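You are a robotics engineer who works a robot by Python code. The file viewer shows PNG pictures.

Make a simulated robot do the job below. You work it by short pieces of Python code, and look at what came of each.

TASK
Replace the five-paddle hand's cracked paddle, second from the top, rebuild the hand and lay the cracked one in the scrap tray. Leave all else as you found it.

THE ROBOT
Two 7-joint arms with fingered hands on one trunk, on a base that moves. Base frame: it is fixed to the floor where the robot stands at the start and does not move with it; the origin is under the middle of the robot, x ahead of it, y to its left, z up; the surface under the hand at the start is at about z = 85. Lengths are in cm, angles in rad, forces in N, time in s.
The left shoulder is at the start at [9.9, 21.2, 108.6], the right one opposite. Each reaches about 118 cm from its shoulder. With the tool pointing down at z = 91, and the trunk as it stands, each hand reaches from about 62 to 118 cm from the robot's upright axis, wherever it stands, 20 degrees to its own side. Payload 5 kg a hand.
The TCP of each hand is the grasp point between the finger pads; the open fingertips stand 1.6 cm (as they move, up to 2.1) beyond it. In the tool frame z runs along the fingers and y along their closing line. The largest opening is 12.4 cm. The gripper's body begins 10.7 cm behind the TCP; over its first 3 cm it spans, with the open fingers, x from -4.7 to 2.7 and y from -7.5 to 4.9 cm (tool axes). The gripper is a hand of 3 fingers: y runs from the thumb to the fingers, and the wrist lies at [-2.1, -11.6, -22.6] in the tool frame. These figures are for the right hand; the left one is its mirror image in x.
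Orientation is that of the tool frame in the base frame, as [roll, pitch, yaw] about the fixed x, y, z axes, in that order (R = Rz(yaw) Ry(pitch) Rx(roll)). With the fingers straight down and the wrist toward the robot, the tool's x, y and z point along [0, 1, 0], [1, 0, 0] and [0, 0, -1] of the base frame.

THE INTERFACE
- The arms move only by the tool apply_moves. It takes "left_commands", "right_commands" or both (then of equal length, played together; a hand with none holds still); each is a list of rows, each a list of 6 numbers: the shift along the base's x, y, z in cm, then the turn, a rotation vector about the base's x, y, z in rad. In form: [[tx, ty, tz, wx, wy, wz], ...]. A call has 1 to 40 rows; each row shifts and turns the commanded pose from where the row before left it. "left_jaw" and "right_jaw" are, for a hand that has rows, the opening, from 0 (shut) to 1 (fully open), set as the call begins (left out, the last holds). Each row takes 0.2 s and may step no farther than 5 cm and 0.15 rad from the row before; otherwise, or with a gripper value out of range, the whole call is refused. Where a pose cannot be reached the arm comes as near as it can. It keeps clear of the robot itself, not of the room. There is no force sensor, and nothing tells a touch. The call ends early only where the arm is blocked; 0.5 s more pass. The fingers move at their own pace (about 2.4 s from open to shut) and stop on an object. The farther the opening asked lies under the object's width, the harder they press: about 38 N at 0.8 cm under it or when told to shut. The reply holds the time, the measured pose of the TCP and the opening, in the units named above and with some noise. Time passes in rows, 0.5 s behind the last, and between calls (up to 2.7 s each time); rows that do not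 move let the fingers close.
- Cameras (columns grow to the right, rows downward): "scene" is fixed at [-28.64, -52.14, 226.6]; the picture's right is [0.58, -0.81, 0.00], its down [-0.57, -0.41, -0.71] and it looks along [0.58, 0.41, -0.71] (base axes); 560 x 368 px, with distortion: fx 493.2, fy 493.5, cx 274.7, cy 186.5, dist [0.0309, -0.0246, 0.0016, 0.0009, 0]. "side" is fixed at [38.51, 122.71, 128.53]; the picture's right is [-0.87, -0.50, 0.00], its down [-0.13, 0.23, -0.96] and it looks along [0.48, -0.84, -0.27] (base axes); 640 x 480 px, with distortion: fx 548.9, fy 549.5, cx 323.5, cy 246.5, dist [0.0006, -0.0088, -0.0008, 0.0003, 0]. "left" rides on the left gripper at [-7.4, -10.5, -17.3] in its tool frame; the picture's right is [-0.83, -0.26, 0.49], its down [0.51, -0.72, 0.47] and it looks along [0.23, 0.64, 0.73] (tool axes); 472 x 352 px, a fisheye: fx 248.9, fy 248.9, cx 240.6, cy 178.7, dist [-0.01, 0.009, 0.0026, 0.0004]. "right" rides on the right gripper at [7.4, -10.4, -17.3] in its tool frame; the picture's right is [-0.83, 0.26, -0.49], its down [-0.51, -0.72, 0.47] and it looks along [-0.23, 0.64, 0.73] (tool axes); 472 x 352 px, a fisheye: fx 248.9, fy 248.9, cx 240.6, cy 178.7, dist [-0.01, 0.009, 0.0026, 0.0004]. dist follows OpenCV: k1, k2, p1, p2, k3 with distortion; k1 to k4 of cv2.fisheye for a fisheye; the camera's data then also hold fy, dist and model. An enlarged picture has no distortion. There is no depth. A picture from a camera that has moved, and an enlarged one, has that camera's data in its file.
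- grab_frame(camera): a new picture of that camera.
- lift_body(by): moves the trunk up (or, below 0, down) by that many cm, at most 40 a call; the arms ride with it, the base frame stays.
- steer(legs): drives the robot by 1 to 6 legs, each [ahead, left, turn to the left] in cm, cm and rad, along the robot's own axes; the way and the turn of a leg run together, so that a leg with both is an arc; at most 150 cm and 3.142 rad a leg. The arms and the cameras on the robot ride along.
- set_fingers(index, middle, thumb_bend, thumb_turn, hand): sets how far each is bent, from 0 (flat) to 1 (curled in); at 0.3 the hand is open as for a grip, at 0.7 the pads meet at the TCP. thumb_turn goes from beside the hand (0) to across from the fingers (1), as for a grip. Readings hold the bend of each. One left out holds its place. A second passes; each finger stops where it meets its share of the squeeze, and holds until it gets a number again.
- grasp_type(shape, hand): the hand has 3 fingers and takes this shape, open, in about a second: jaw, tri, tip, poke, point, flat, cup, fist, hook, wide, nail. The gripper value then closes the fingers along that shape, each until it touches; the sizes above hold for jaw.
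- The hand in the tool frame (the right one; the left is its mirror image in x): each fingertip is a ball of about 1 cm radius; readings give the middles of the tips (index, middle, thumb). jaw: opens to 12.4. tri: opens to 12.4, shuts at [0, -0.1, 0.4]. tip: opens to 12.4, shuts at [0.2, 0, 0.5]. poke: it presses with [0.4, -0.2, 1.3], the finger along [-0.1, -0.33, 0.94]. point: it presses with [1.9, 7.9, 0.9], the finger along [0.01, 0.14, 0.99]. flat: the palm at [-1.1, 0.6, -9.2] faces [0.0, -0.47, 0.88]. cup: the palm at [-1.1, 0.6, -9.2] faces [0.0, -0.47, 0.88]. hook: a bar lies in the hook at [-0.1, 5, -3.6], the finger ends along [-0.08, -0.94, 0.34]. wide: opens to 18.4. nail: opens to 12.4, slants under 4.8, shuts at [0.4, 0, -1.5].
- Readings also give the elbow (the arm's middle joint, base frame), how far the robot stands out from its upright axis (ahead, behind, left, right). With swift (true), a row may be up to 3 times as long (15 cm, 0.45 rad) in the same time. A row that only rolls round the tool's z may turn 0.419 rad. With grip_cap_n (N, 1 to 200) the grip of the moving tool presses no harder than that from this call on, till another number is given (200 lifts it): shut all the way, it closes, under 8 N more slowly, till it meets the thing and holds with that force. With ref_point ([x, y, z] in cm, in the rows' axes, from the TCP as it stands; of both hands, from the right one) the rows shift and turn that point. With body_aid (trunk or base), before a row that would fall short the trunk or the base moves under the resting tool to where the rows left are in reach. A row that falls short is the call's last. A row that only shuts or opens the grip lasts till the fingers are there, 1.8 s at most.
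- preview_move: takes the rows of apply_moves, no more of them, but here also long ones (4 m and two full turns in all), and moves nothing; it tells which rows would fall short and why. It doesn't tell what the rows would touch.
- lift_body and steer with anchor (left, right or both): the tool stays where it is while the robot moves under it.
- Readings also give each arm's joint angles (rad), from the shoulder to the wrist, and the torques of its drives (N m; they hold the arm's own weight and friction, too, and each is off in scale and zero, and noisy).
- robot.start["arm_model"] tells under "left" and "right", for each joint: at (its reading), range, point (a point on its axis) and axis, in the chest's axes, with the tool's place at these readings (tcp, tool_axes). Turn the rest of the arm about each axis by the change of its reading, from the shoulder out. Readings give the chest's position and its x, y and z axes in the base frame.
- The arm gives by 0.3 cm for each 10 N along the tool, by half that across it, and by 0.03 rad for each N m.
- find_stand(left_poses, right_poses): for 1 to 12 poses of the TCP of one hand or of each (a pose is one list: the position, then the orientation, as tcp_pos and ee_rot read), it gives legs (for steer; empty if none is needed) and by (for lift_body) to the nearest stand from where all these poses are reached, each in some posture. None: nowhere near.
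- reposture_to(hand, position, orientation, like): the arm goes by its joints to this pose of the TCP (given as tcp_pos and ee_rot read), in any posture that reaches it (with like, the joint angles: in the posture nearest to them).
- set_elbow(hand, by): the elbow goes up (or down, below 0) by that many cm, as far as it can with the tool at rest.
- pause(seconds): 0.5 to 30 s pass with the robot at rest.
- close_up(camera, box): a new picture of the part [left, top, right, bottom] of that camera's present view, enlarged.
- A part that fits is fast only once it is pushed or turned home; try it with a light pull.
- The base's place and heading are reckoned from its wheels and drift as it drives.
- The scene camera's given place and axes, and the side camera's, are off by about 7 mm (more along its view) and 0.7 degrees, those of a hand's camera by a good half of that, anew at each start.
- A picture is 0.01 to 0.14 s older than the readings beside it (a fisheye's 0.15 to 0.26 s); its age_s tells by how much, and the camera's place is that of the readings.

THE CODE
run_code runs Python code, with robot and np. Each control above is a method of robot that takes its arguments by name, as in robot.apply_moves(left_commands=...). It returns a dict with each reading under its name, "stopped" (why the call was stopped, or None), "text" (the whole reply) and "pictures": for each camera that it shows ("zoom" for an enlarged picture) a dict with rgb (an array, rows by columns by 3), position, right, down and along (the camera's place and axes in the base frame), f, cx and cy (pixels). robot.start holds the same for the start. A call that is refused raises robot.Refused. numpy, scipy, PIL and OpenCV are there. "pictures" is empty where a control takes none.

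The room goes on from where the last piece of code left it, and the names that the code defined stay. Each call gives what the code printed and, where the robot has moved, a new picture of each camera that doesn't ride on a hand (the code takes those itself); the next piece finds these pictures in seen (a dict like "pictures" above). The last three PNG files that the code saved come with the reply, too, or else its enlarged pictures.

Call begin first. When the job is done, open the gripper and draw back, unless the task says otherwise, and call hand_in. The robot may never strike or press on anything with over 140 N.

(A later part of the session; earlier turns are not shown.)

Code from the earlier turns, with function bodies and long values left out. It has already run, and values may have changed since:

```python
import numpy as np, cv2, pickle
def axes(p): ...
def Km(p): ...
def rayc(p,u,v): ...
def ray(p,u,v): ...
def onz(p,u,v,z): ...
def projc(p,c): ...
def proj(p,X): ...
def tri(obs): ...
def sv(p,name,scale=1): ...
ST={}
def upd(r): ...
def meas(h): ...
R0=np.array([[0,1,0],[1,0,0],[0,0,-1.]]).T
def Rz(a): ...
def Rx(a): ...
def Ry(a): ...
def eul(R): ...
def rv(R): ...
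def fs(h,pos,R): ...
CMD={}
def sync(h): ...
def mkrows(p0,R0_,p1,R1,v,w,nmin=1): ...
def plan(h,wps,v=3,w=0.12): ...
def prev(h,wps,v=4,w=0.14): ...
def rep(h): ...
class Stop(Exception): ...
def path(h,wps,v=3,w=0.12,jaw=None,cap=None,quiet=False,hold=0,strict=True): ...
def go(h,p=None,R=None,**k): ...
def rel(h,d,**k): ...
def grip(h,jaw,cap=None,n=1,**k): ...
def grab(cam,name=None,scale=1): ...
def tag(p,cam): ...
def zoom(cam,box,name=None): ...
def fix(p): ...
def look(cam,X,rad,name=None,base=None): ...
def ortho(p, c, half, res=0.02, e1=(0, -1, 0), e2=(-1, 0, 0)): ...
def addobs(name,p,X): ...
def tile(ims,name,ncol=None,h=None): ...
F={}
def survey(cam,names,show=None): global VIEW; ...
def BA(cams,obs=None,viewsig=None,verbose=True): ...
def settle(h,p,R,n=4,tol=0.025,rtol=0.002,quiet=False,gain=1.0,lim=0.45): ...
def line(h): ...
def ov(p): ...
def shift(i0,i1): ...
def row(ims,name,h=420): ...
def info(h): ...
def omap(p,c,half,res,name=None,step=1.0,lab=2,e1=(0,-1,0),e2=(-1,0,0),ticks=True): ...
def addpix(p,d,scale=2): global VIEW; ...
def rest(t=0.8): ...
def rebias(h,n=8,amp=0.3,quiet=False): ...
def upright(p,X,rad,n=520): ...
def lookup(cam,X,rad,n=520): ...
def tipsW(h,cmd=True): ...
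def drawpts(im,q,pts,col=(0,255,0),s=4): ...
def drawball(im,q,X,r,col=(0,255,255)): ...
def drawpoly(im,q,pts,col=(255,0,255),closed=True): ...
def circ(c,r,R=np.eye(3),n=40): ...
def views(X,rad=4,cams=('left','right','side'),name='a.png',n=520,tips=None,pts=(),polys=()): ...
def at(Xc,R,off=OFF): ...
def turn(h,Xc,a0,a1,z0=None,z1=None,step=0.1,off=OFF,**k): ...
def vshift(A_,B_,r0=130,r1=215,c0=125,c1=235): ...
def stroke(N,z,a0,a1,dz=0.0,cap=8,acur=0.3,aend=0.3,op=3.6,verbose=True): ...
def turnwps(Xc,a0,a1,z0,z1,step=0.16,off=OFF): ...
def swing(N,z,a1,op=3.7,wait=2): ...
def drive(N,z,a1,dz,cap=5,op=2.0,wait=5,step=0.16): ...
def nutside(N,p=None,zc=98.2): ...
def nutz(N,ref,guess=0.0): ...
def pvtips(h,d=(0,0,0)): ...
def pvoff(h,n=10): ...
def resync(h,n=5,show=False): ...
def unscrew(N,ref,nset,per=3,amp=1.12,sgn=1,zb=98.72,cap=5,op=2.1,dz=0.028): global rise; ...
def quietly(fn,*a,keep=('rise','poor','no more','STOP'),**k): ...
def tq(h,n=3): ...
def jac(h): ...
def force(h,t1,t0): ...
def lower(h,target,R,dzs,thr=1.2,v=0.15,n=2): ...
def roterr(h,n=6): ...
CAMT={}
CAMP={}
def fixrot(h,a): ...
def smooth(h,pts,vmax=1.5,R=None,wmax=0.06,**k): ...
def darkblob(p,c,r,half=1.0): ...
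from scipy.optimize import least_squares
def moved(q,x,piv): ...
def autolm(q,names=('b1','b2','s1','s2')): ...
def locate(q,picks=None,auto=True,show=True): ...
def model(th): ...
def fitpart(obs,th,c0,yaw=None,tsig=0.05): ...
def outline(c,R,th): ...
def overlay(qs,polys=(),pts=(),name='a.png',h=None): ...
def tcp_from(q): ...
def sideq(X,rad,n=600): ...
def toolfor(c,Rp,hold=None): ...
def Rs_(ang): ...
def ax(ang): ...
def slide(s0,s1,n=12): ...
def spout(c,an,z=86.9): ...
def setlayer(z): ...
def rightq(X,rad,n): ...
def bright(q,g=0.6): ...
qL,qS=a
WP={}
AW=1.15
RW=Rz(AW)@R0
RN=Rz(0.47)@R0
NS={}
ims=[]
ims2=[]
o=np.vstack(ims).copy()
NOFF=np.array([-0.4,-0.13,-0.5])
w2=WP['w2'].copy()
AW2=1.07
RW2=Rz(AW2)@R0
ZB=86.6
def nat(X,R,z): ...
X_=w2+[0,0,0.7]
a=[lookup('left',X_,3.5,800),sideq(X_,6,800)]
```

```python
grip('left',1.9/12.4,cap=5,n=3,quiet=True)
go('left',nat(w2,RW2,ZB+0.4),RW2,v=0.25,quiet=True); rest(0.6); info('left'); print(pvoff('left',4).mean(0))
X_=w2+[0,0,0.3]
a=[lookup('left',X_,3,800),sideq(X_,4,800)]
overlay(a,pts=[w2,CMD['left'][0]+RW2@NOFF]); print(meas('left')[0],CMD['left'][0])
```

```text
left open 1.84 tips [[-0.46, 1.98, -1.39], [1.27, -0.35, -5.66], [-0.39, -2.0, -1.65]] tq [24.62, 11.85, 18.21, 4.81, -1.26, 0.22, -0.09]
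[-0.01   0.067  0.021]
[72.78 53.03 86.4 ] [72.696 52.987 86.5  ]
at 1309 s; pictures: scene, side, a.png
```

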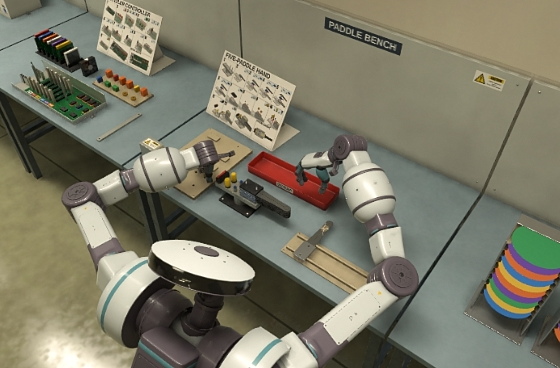

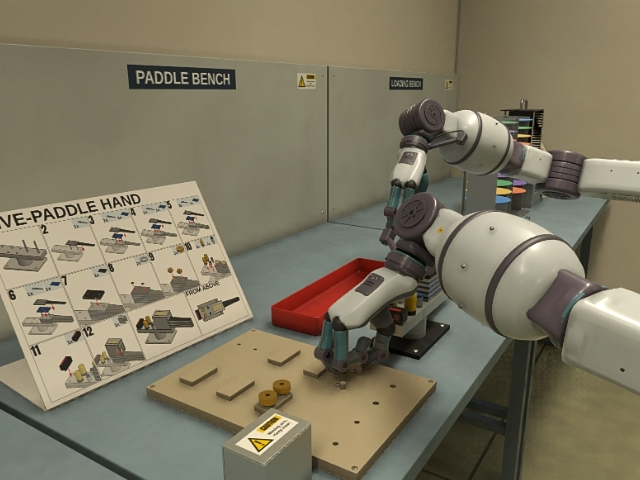

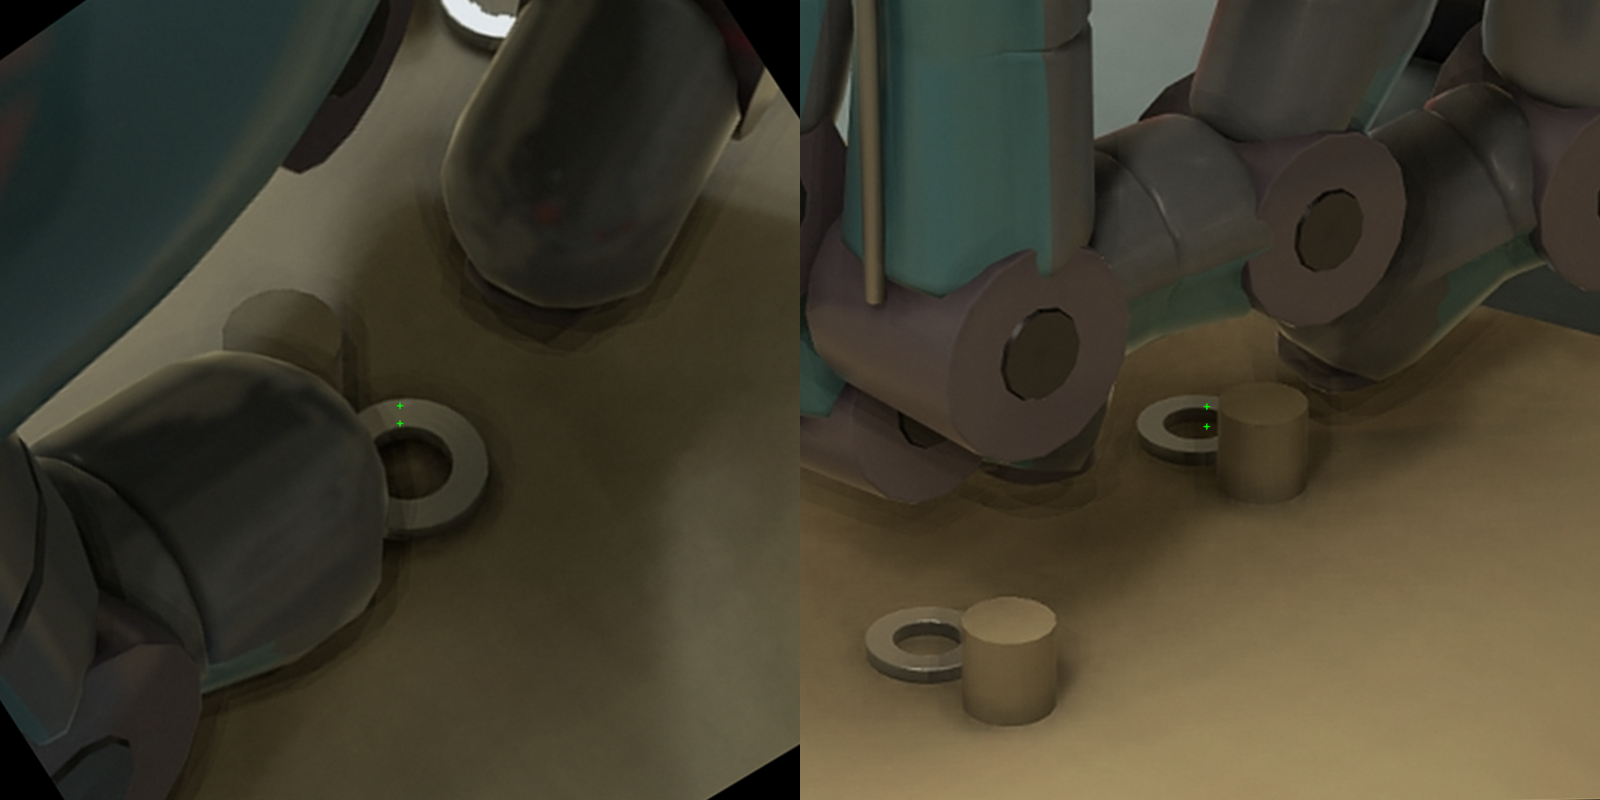

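```python
def toolcam(q,h='left'):
    # camera of picture q expressed in the tool frame (fixed mount)
    return CAMP,CAMT
print(type(CAMP),CAMP, type(CAMT),CAMT)
P0=nat(w2,RW2,ZB)
r_=lower('left',P0,RW2,(0.25,0.15,0.05,-0.05,-0.15,-0.25),thr=0.9,v=0.1,n=2); print(r_); info('left')
X_=w2+[0,0,0.3]
a=[lookup('left',X_,3,800),sideq(X_,4,800)]
overlay(a,pts=[w2,CMD['left'][0]+RW2@NOFF]); print(meas('left')[0],CMD['left'][0]); print({k:v for k,v in a[0].items() if k!='rgb'})
```

```text
<class 'dict'> {'left': array([ -7.369, -10.424, -17.263]), 'right': array([  7.349, -10.472, -17.353])} <class 'dict'> {'left': array([[-0.83 , -0.262,  0.492],
       [ 0.507, -0.721,  0.472],
       [ 0.232,  0.641,  0.732]]), 'right': array([[-0.83 ,  0.262, -0.492],
       [-0.507, -0.723,  0.47 ],
       [-0.232,  0.64 ,  0.733]])}
dz 0.25 F [ 0.267  0.315 -0.691] meas z 86.36
dz 0.15 F [ 0.174  0.516 -0.752] meas z 86.3
dz 0.05 F [ 0.393  0.484 -0.705] meas z 86.32
dz -0.05 F [0.434 0.683 1.948] meas z 86.27
-0.05
left open 1.87 tips [[-0.51, 1.99, -1.53], [1.27, -0.35, -5.66], [-0.39, -2.0, -1.65]] tq [22.78, 11.77, 16.71, 4.5, -0.91, 0.18, -0.13]
[72.8  53.01 86.27] [72.696 52.987 86.05 ]
{'position': array([ 74.079,  40.555, 103.399]), 'right': array([ 0.996,  0.09 , -0.   ]), 'down': array([ 0.072, -0.798, -0.598]), 'along': array([-0.054,  0.595, -0.802]), 'f': np.float64(2715.475785178203), 'cx': 399.5, 'cy': 399.5, 'cam': 'left', 'src': {'position': array([ 74.079,  40.555, 103.399]), 'right': array([ 0.61 , -0.624, -0.489]), 'down': array([-0.786, -0.394, -0.478]), 'along': array([ 0.106,  0.675, -0.73 ]), 'f': 1243.9, 'cx': 253.0, 'cy': -17.1, 'age_s': 0.187, 'rgb': array([[[37, 34, 29],
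        [38, 35, 29],
        [38, 36, 29],
        ...,
        [79, 70, 49],
        [75, 68, 47],
        [64, 58, 39]],

       [[39, 35, 29],
        [38, 35, 29],
        [38, 36, 29],
        ...,
        [77, 68, 48],
        [67, 59, 41],
        [57, 50, 34]],

       [[38, 35, 28],
        [37, 34, 27],
        [37, 35, 28],
        ...,
        [70, 62, 43],
        [57, 49, 33],
        [46, 40, 25]],

       ...,

       [[58, 44, 41],
        [58, 44, 41],
        [58, 45, 42],
        ...,
        [44, 51, 48],
        [44, 50, 48],
        [45, 52, 49]],

       [[58, 44, 41],
        [57, 43, 40],
        [57, 44, 40],
        ...,
        [42, 48, 46],
        [44, 50, 48],
        [44, 51, 48]],

       [[56, 42, 40],
        [58, 44, 41],
        [56, 43, 40],
        ...,
        [43, 49, 47],
        [43, 49, 46],
        [44, 50, 47]]], shape=(472, 472, 3), dtype=uint8), 'cam': 'left', 'tcp': array([72.8 , 53.01, 86.27]), 'R': array([[-0.877,  0.48 ,  0.003],
       [ 0.48 ,  0.877,  0.   ],
       [-0.002,  0.002, -1.   ]]), 'pos0': array([ 74.09,  40.23, 103.45]), 'ax0': array([[ 0.606, -0.627, -0.489],
       [-0.788, -0.39 , -0.476],
       [ 0.107,  0.674, -0.731]])}}
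at 1316 s; pictures: scene, side, a.png
```

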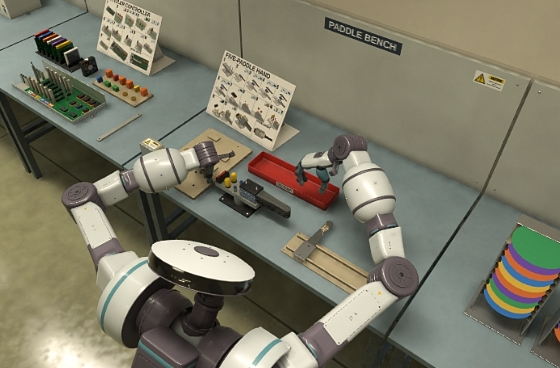

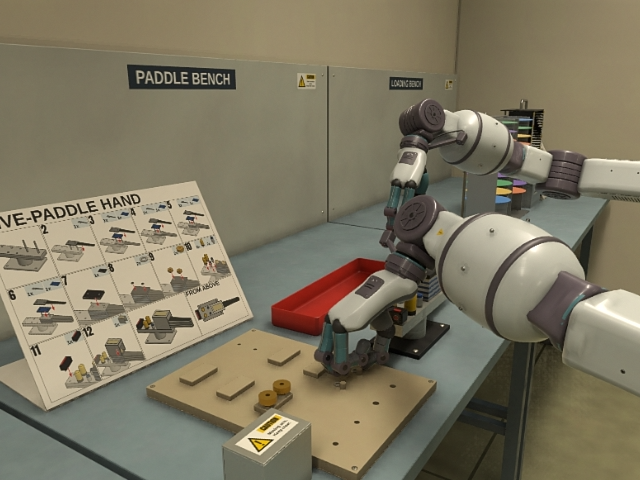

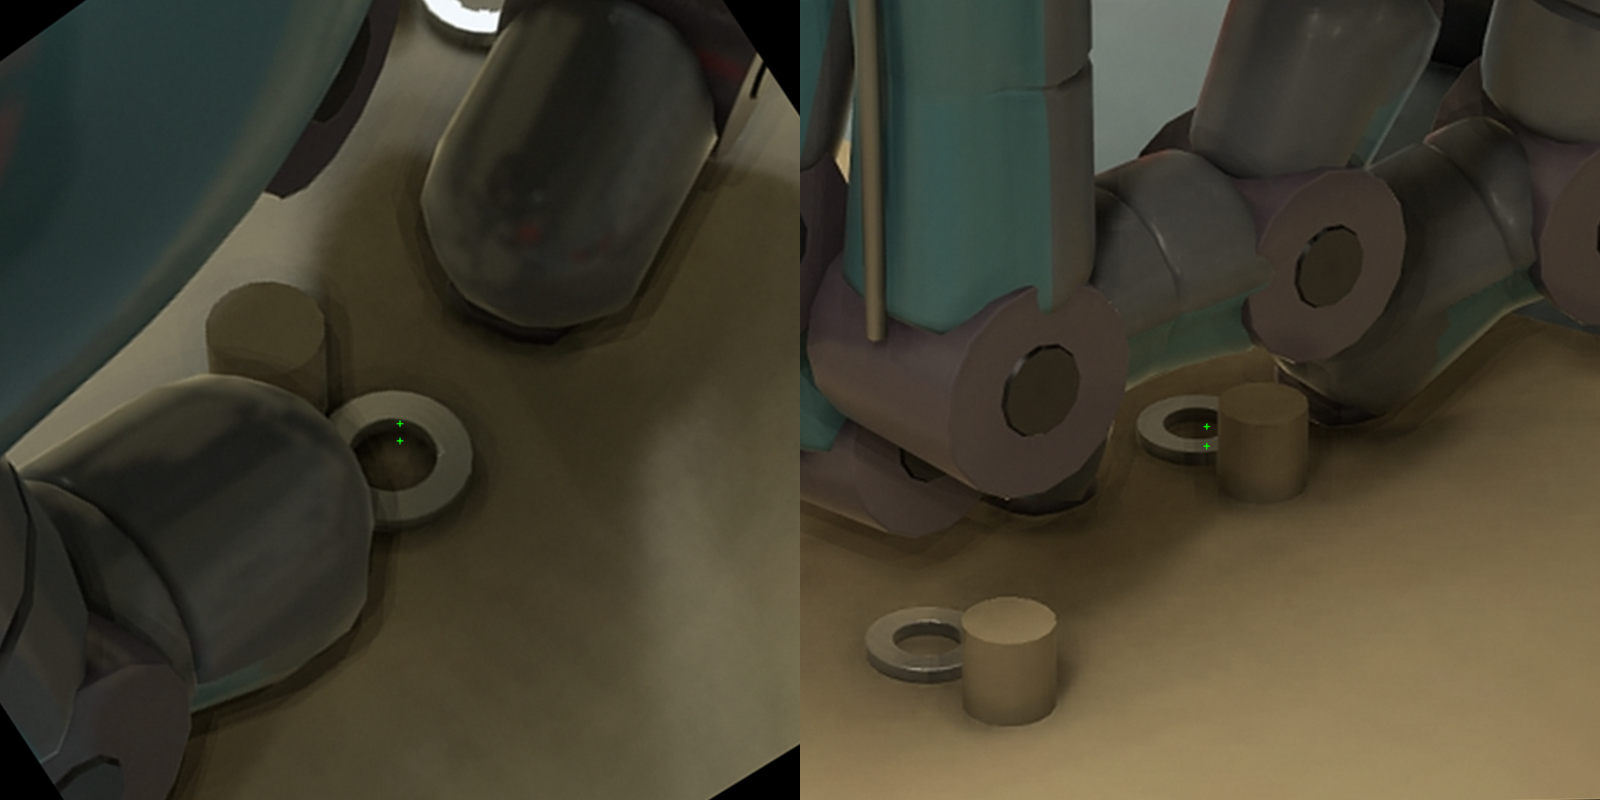

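```python
def intool(q,u,v,zt):
    s=q['src']; X0=np.array(q['position']); d=np.array(q['along'])+np.array(q['right'])*(u-q['cx'])/q['f']+np.array(q['down'])*(v-q['cy'])/q['f']
    o=s['R'].T@(X0-s['tcp']); d=s['R'].T@d; return o+d*(zt-o[2])/d[2]
for zt in (-0.4,-0.5,-0.6):
    print('board at tool z',zt,'washer',intool(a[0],394,455,zt-0.16),'nail ends',intool(a[0],448,298,zt-0.05),intool(a[0],505,333,zt-0.05),intool(a[0],555,342,zt-0.05),'peg',intool(a[0],264,328,zt-0.92))
for nm,uv,z in [('washer',(397,424),86.76),('index front',(296,497),86.62),('index near',(240,515),86.6),('thumb front',(478,385),86.65),('thumb near',(540,424),86.6)]:
    X=onz(a[1],*uv,z); print(nm,X,RW2.T@(X-CMD['left'][0]))
row([bright(a[0]['rgb'][200:600,200:650]),bright(a[1]['rgb'][280:600,150:650])],'a.png',h=700)
```

```text
board at tool z -0.4 washer [-0.475 -0.503 -0.56 ] nail ends [ 0.064  1.06  -0.45 ] [-0.498  1.014 -0.45 ] [-0.87   1.155 -0.45 ] peg [ 0.666 -0.527 -1.32 ]
board at tool z -0.5 washer [-0.515 -0.562 -0.66 ] nail ends [ 0.021  0.992 -0.55 ] [-0.538  0.946 -0.55 ] [-0.907  1.086 -0.55 ] peg [ 0.617 -0.589 -1.42 ]
board at tool z -0.6 washer [-0.555 -0.621 -0.76 ] nail ends [-0.022  0.924 -0.65 ] [-0.578  0.878 -0.65 ] [-0.945  1.017 -0.65 ] peg [ 0.567 -0.651 -1.52 ]
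washer [73.097 52.662 86.76 ] [-0.508 -0.092 -0.71 ]
index front [73.431 54.238 86.62 ] [-0.044  1.451 -0.57 ]
index near [73.775 54.781 86.6  ] [-0.086  2.092 -0.55 ]
thumb front [72.823 51.369 86.65 ] [-0.889 -1.358 -0.6  ]
thumb near [71.942 51.754 86.6  ] [ 0.069 -1.444 -0.55 ]
Traceback (most recent call last):
  File "code126", line 8, in <module>
    row([bright(a[0]['rgb'][200:600,200:650]),bright(a[1]['rgb'][280:600,150:650])],'a.png',h=700)
         ~~~~~~^^^^^^^^^^^^^^^^^^^^^^^^^^^^^^
  File "code112", line 13, in bright
    def bright(q,g=0.6): return (255*(q['rgb']/255.)**g).astype(np.uint8)
                                      ~^^^^^^^
IndexError: only integers, slices (`:`), ellipsis (`...`), numpy.newaxis (`None`) and integer or boolean arrays are valid indices
at 1316 s; pictures: none, as the robot has not moved
```

```python
grip('left',0.0,cap=5,n=5,quiet=True); rest(0.5); info('left')
X_=w2+[0,0,0.3]
a=[lookup('left',X_,2.5,800),sideq(X_,3,800)]
row([bright(a[0]),bright(a[1])],'a.png',h=800)
```

```text
left open 0.43 tips [[-0.62, 1.1, -1.42], [1.14, -0.44, -6.38], [-0.32, -1.43, -1.7]] tq [23.22, 12.83, 17.24, 4.36, -1.1, -0.03, -0.14]
at 1319 s; pictures: scene, side, a.png
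```

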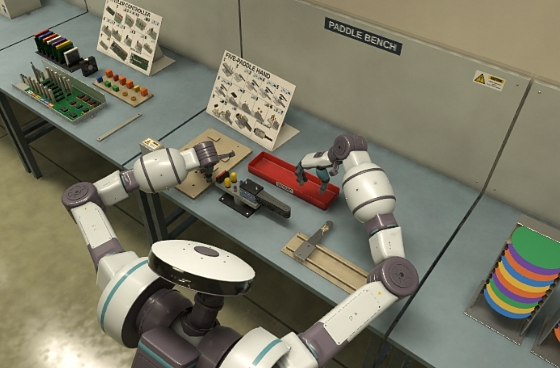

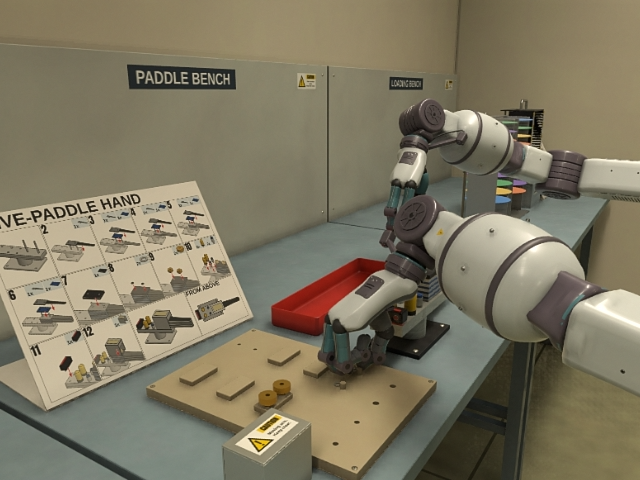

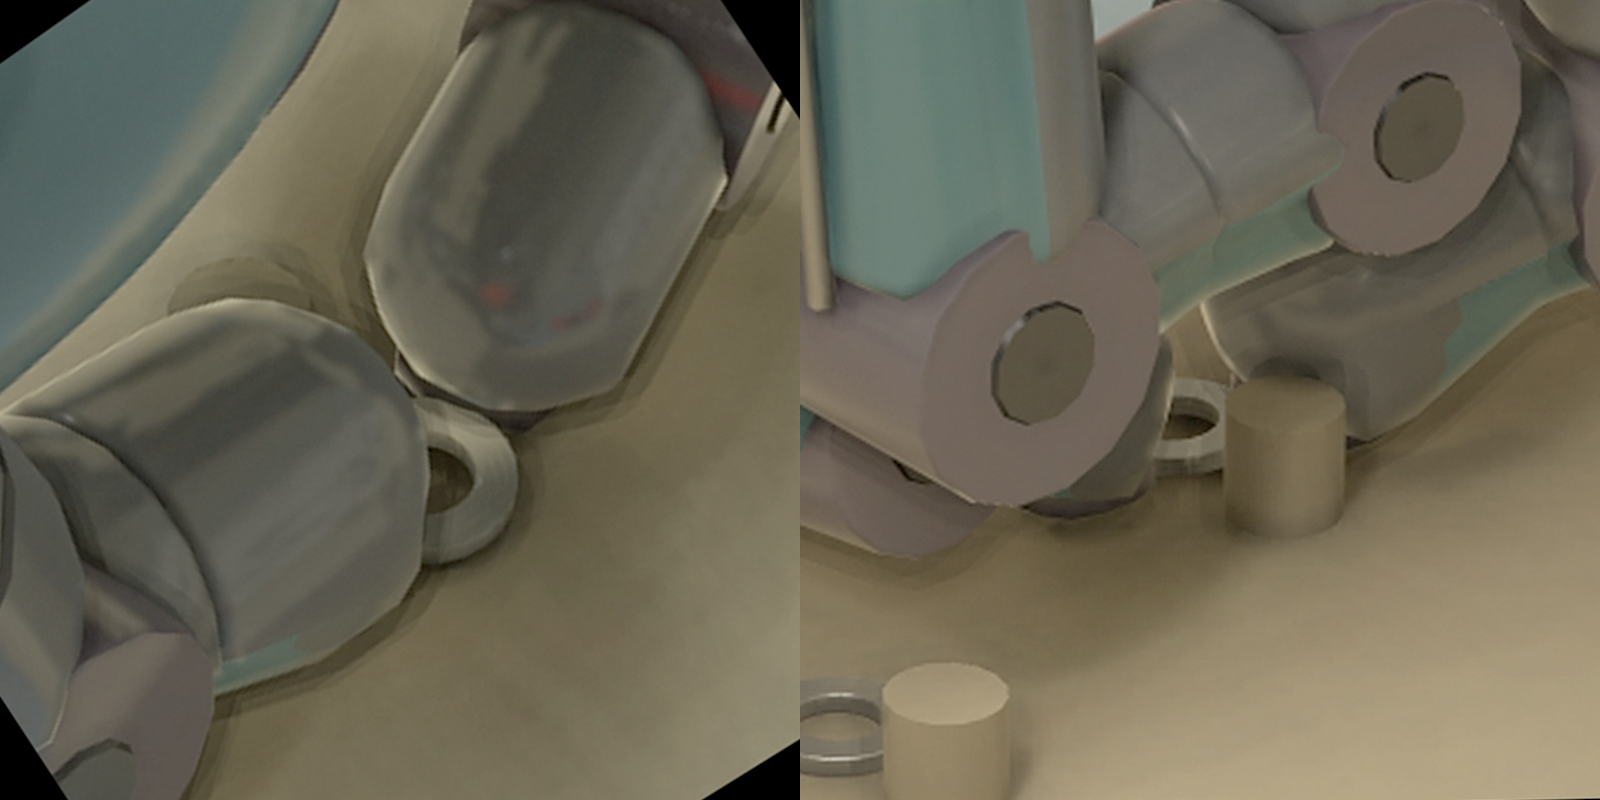

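```python
rel('left',[0,0,1.6],v=0.8,quiet=True); rest(0.5); info('left')
X_=CMD['left'][0]+RW2@NOFF+[0,0,-0.3]
a=[lookup('left',X_,2.5,800),sideq(X_,3,800)]
row([bright(a[0]),bright(a[1])],'a.png',h=800)
```

```text
left open 0.37 tips [[-0.62, 1.1, -1.42], [1.24, -0.43, -6.8], [-0.3, -1.32, -1.6]] tq [24.45, 11.93, 18.1, 4.11, -1.3, 0.29, -0.12]
at 1320 s; pictures: scene, side, a.png
```

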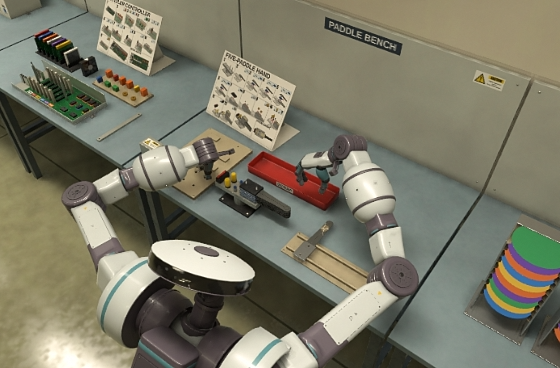

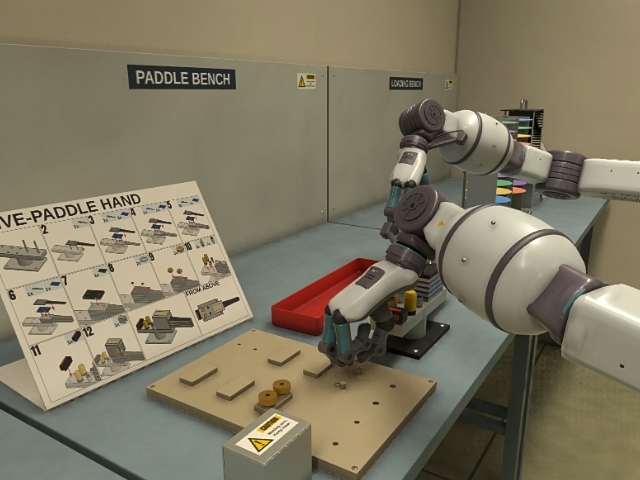

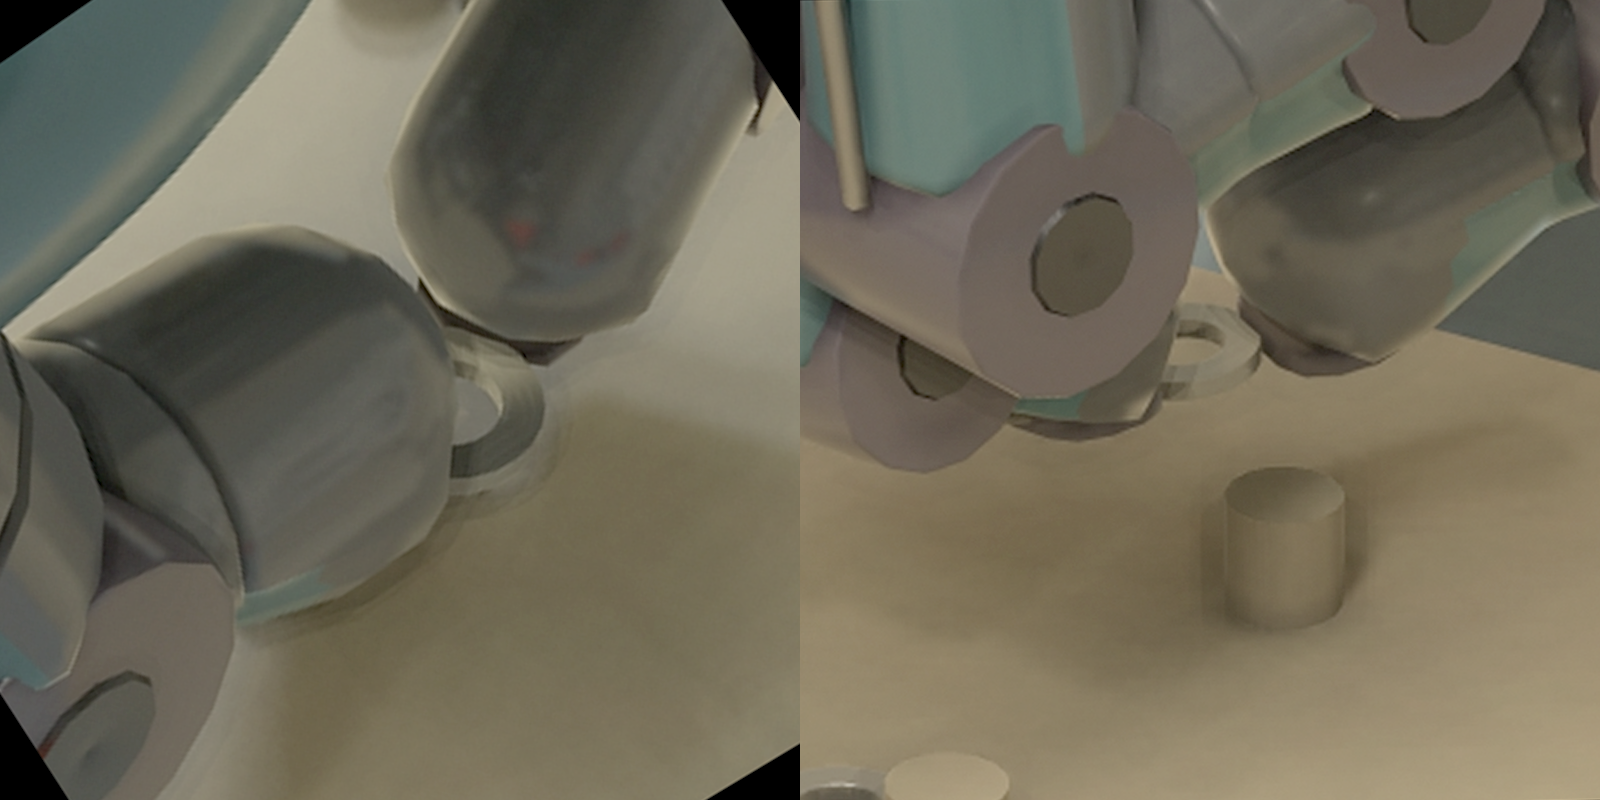

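```python
NOFF=np.array([-0.5,-0.12,-0.5]); RV=Rz(0.33)@R0
PP=F['P2']
smooth('left',[[73.5,52,101.0],nat(PP,RV,100.6),nat(PP,RV,98.95)],vmax=2.0,R=[Rz(0.7)@R0,RV,RV],wmax=0.08,quiet=True); rest(0.6); resync('left',show=True); info('left')
def wviews(PP,z,rad=2.2,n=620):
    X_=np.array([PP[0],PP[1],z]); a=[lookup('left',X_,rad,n),rightq(X_,rad,n),sideq(X_,rad,n)]
    row([bright(q,0.7) for q in a],'a.png',h=n); return a
a=wviews(PP,98.6)
```

```text
Traceback (most recent call last):
  File "code129", line 3, in <module>
    smooth('left',[[73.5,52,101.0],nat(PP,RV,100.6),nat(PP,RV,98.95)],vmax=2.0,R=[Rz(0.7)@R0,RV,RV],wmax=0.08,quiet=True); rest(0.6); resync('left',show=True); info('left')
                                   ~~~^^^^^^^^^^^^^
  File "code123", line 5, in nat
    def nat(X,R,z): return np.array([X[0],X[1],z])-R@NOFF
                           ~~~~~~~~^^^^^^^^^^^^^^^
ValueError: setting an array element with a sequence. The requested array has an inhomogeneous shape after 1 dimensions. The detected shape was (3,) + inhomogeneous part.
at 1320 s; pictures: none, as the robot has not moved
```

```python
print(F['P2'],F['P1'])
PT1=np.array([70.99,30.77,98.42]); PT2=np.array([70.78,25.68,98.41]); PP=PT2
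smooth('left',[[73.5,52,101.0],nat(PP,RV,100.6),nat(PP,RV,98.95)],vmax=2.0,R=[Rz(0.7)@R0,RV,RV],wmax=0.08,quiet=True); rest(0.6); resync('left',show=True); info('left')
def wviews(PP,z,rad=2.2,n=620):
    X_=np.array([PP[0],PP[1],z]); a=[lookup('left',X_,rad,n),rightq(X_,rad,n),sideq(X_,rad,n)]
    row([bright(q,0.7) for q in a],'a.png',h=n); return a
a=wviews(PP,98.6)
```

```text
[array([70.782, 25.677, 98.409]), 0.3] [array([70.99 , 30.771, 98.418]), 0.3]
resync left [ 0.     0.131 -0.05 ]
left open 0.31 tips [[-0.6, 1.2, -1.4], [1.14, -0.3, -6.96], [-0.3, -1.32, -1.6]] tq [28.14, 4.49, 16.23, 2.11, -1.13, 0.62, -0.08]
at 1328 s; pictures: scene, side, a.png
```

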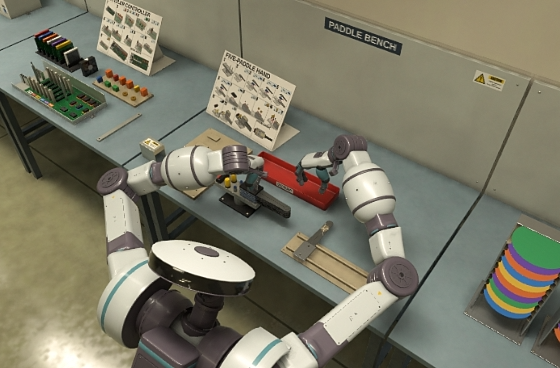

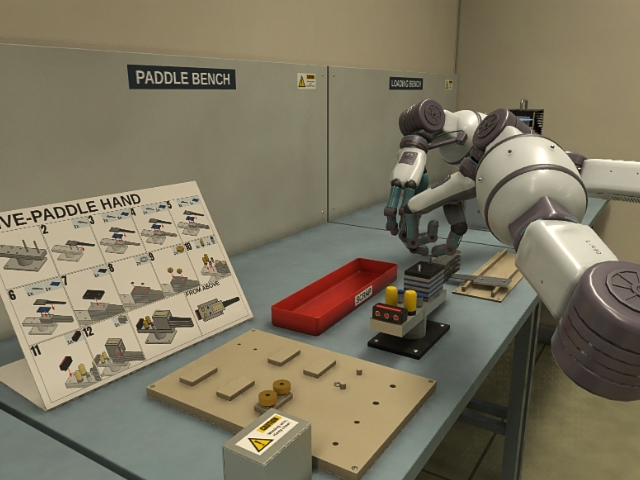

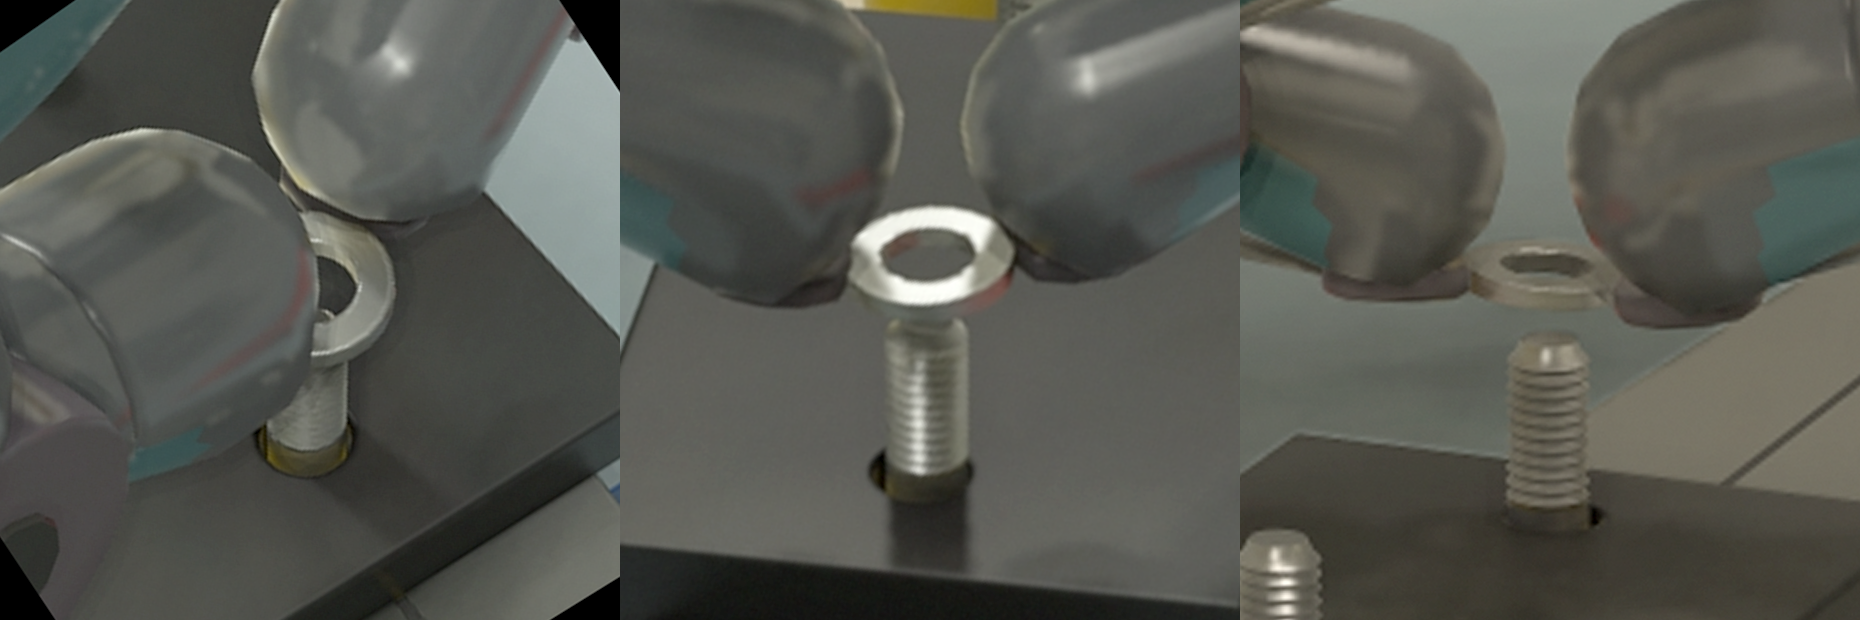

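```python
def reloff(PP,obs):
    def res(d):
        r=[]
        for q,w,t in obs:
            e=(np.ravel(proj(q,PP+d))[:2]-np.ravel(proj(q,PP))[:2])
            for k in (0,1):
                if w[k] is not None and t[k] is not None: r.append(e[k]-(w[k]-t[k]))
        return np.array(r)
    s=least_squares(res,np.zeros(3)); print('offset',s.x,'resid px',s.fun, 'tip px',[np.ravel(proj(q,PP))[:2] for q,_,_ in obs]); return s.x
d_=reloff(PP,[(a[0],(311,284),(310,330)),(a[1],(311,255),(307.5,None)),(a[2],(305,264),(308,338))])
print(CMD['left'][0])
```

```text
offset [0.02  0.008 0.546] resid px [ 0.551 -0.55  -0.595  0.099  0.339] tip px [array([309.5  , 324.743]), array([306.351, 316.717]), array([305.277, 337.122])]
[70.732 26.323 98.4  ]
at 1328 s; pictures: none, as the robot has not moved
```

```python
pW=CMD['left'][0]-[d_[0],d_[1],0]
r_=lower('left',pW,RV,(-0.4,-0.65,-0.9),thr=1.5,v=0.08,n=1); print(r_); info('left')
a=wviews(PP,98.2)
```

```text
dz -0.4 F [-0.196 -0.049  0.316] meas z 97.99
dz -0.65 F [-0.539  0.311  1.606] meas z 97.81
-0.65
left open 0.38 tips [[-0.6, 1.2, -1.4], [1.14, -0.3, -6.96], [-0.36, -1.27, -1.73]] tq [27.05, 4.76, 15.65, 2.05, -1.09, 0.69, -0.07]
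at 1332 s; pictures: scene, side, a.png
```

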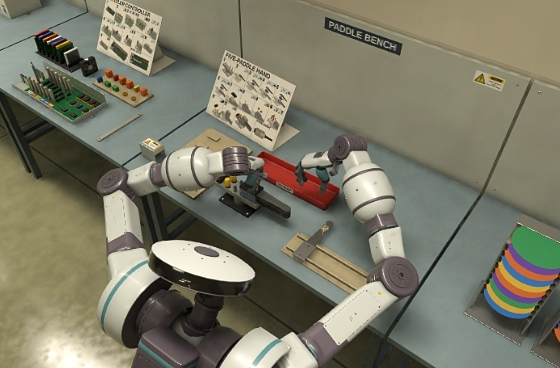

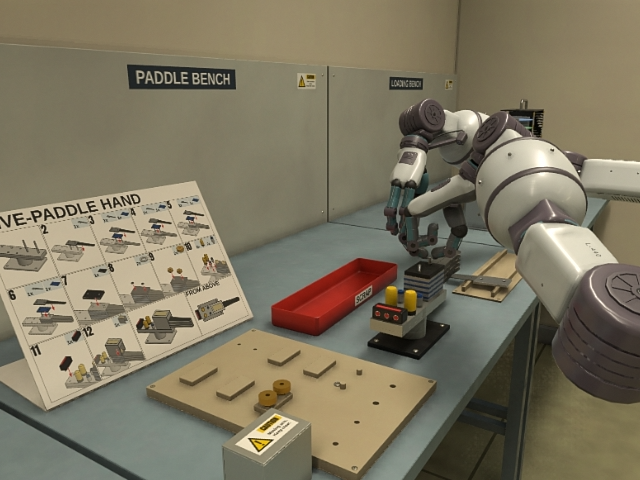

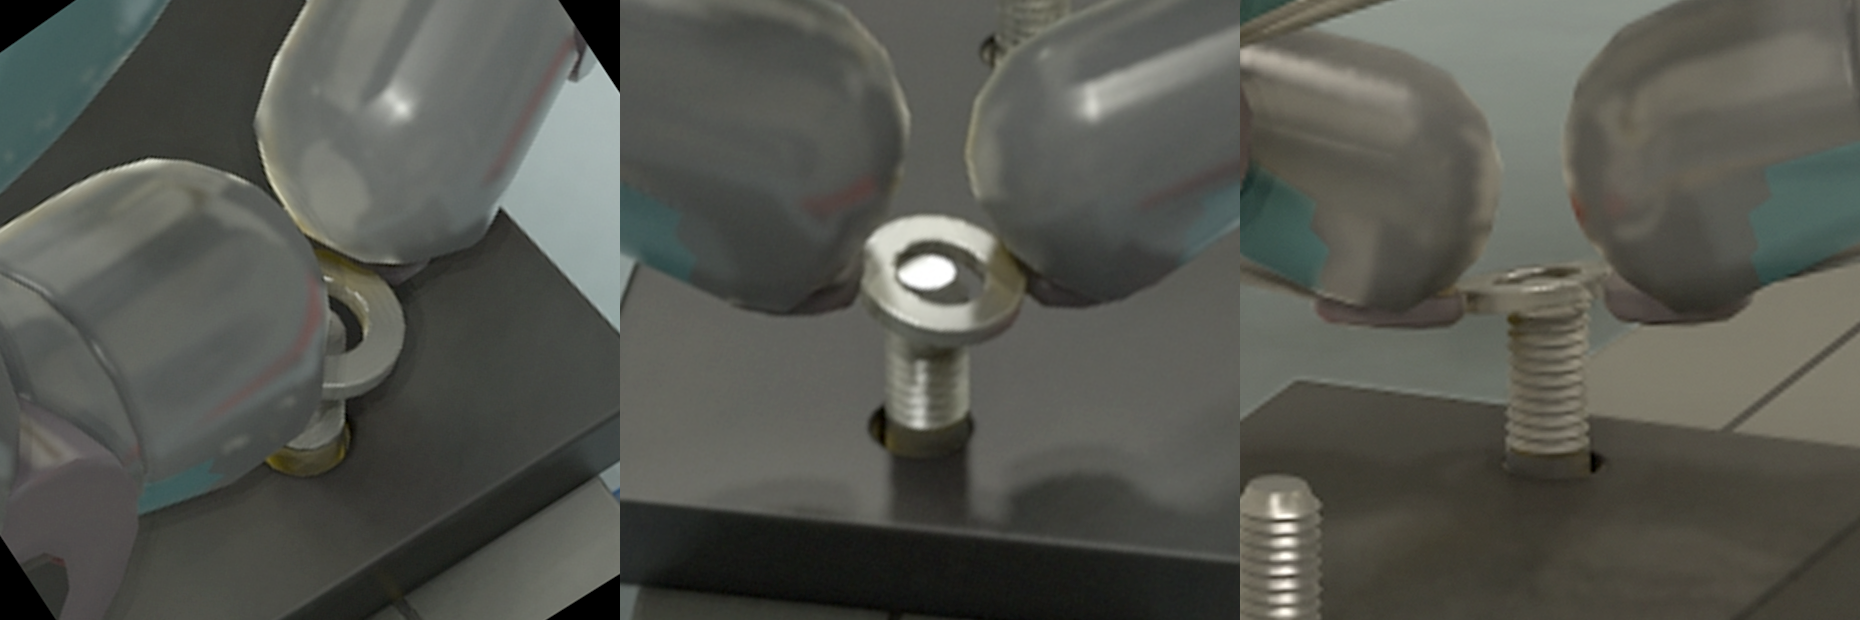

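```python
rel('left',[-0.10,0.04,0.03],v=0.05,quiet=True); rest(0.5); info('left')
a=wviews(PP,98.2)
```

```text
left open 0.33 tips [[-0.6, 1.2, -1.4], [1.14, -0.3, -6.96], [-0.38, -1.29, -1.73]] tq [27.47, 3.88, 15.9, 2.59, -0.95, 0.74, -0.1]
at 1333 s; pictures: scene, side, a.png
```

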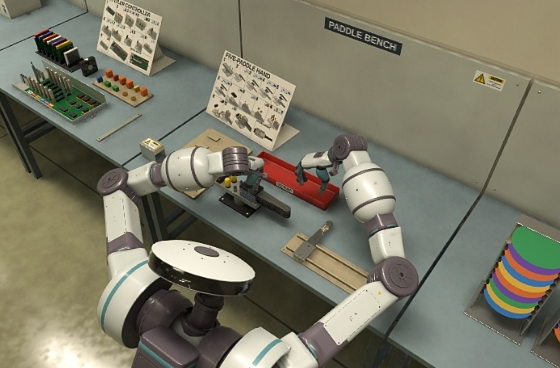

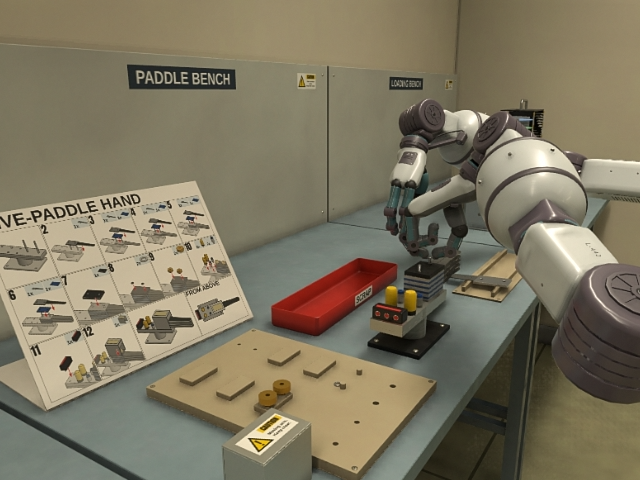

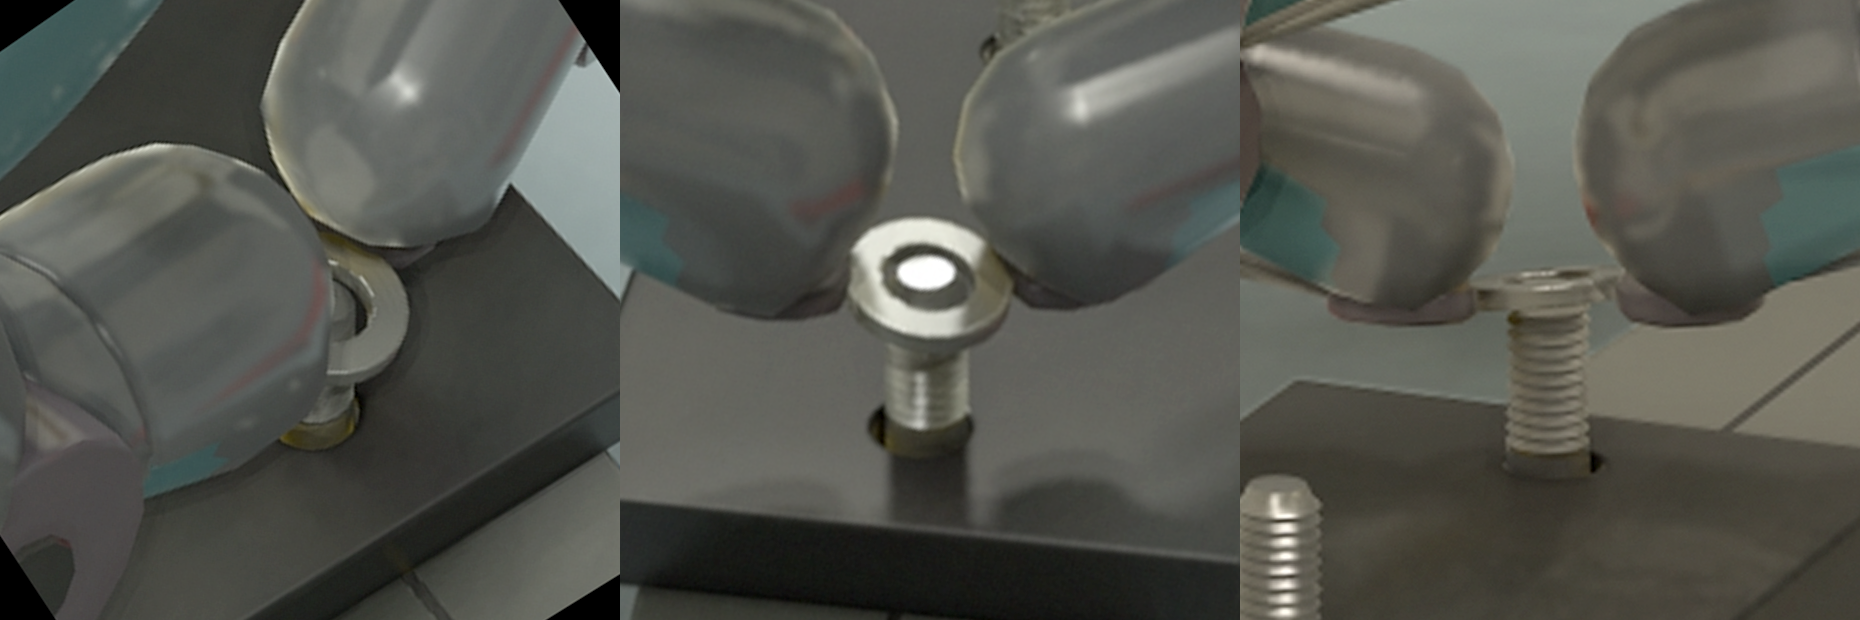

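```python
rel('left',[-0.01,0.09,0.0],v=0.05,quiet=True); rest(0.5); info('left')
a0=wviews(PP,98.2)
pW=CMD['left'][0].copy()
r_=lower('left',pW,RV,(-0.12,),thr=1.5,v=0.06,n=1)
a=wviews(PP,98.2); row([bright(q,0.7) for q in a0],'b.png',h=620)
```

```text
left open 0.31 tips [[-0.6, 1.2, -1.4], [1.14, -0.3, -6.96], [-0.36, -1.26, -1.61]] tq [27.99, 4.65, 16.21, 2.28, -1.16, 0.53, -0.12]
dz -0.12 F [ 0.427 -0.02  -0.09 ] meas z 97.68
at 1336 s; pictures: scene, side, a.png, b.png
```

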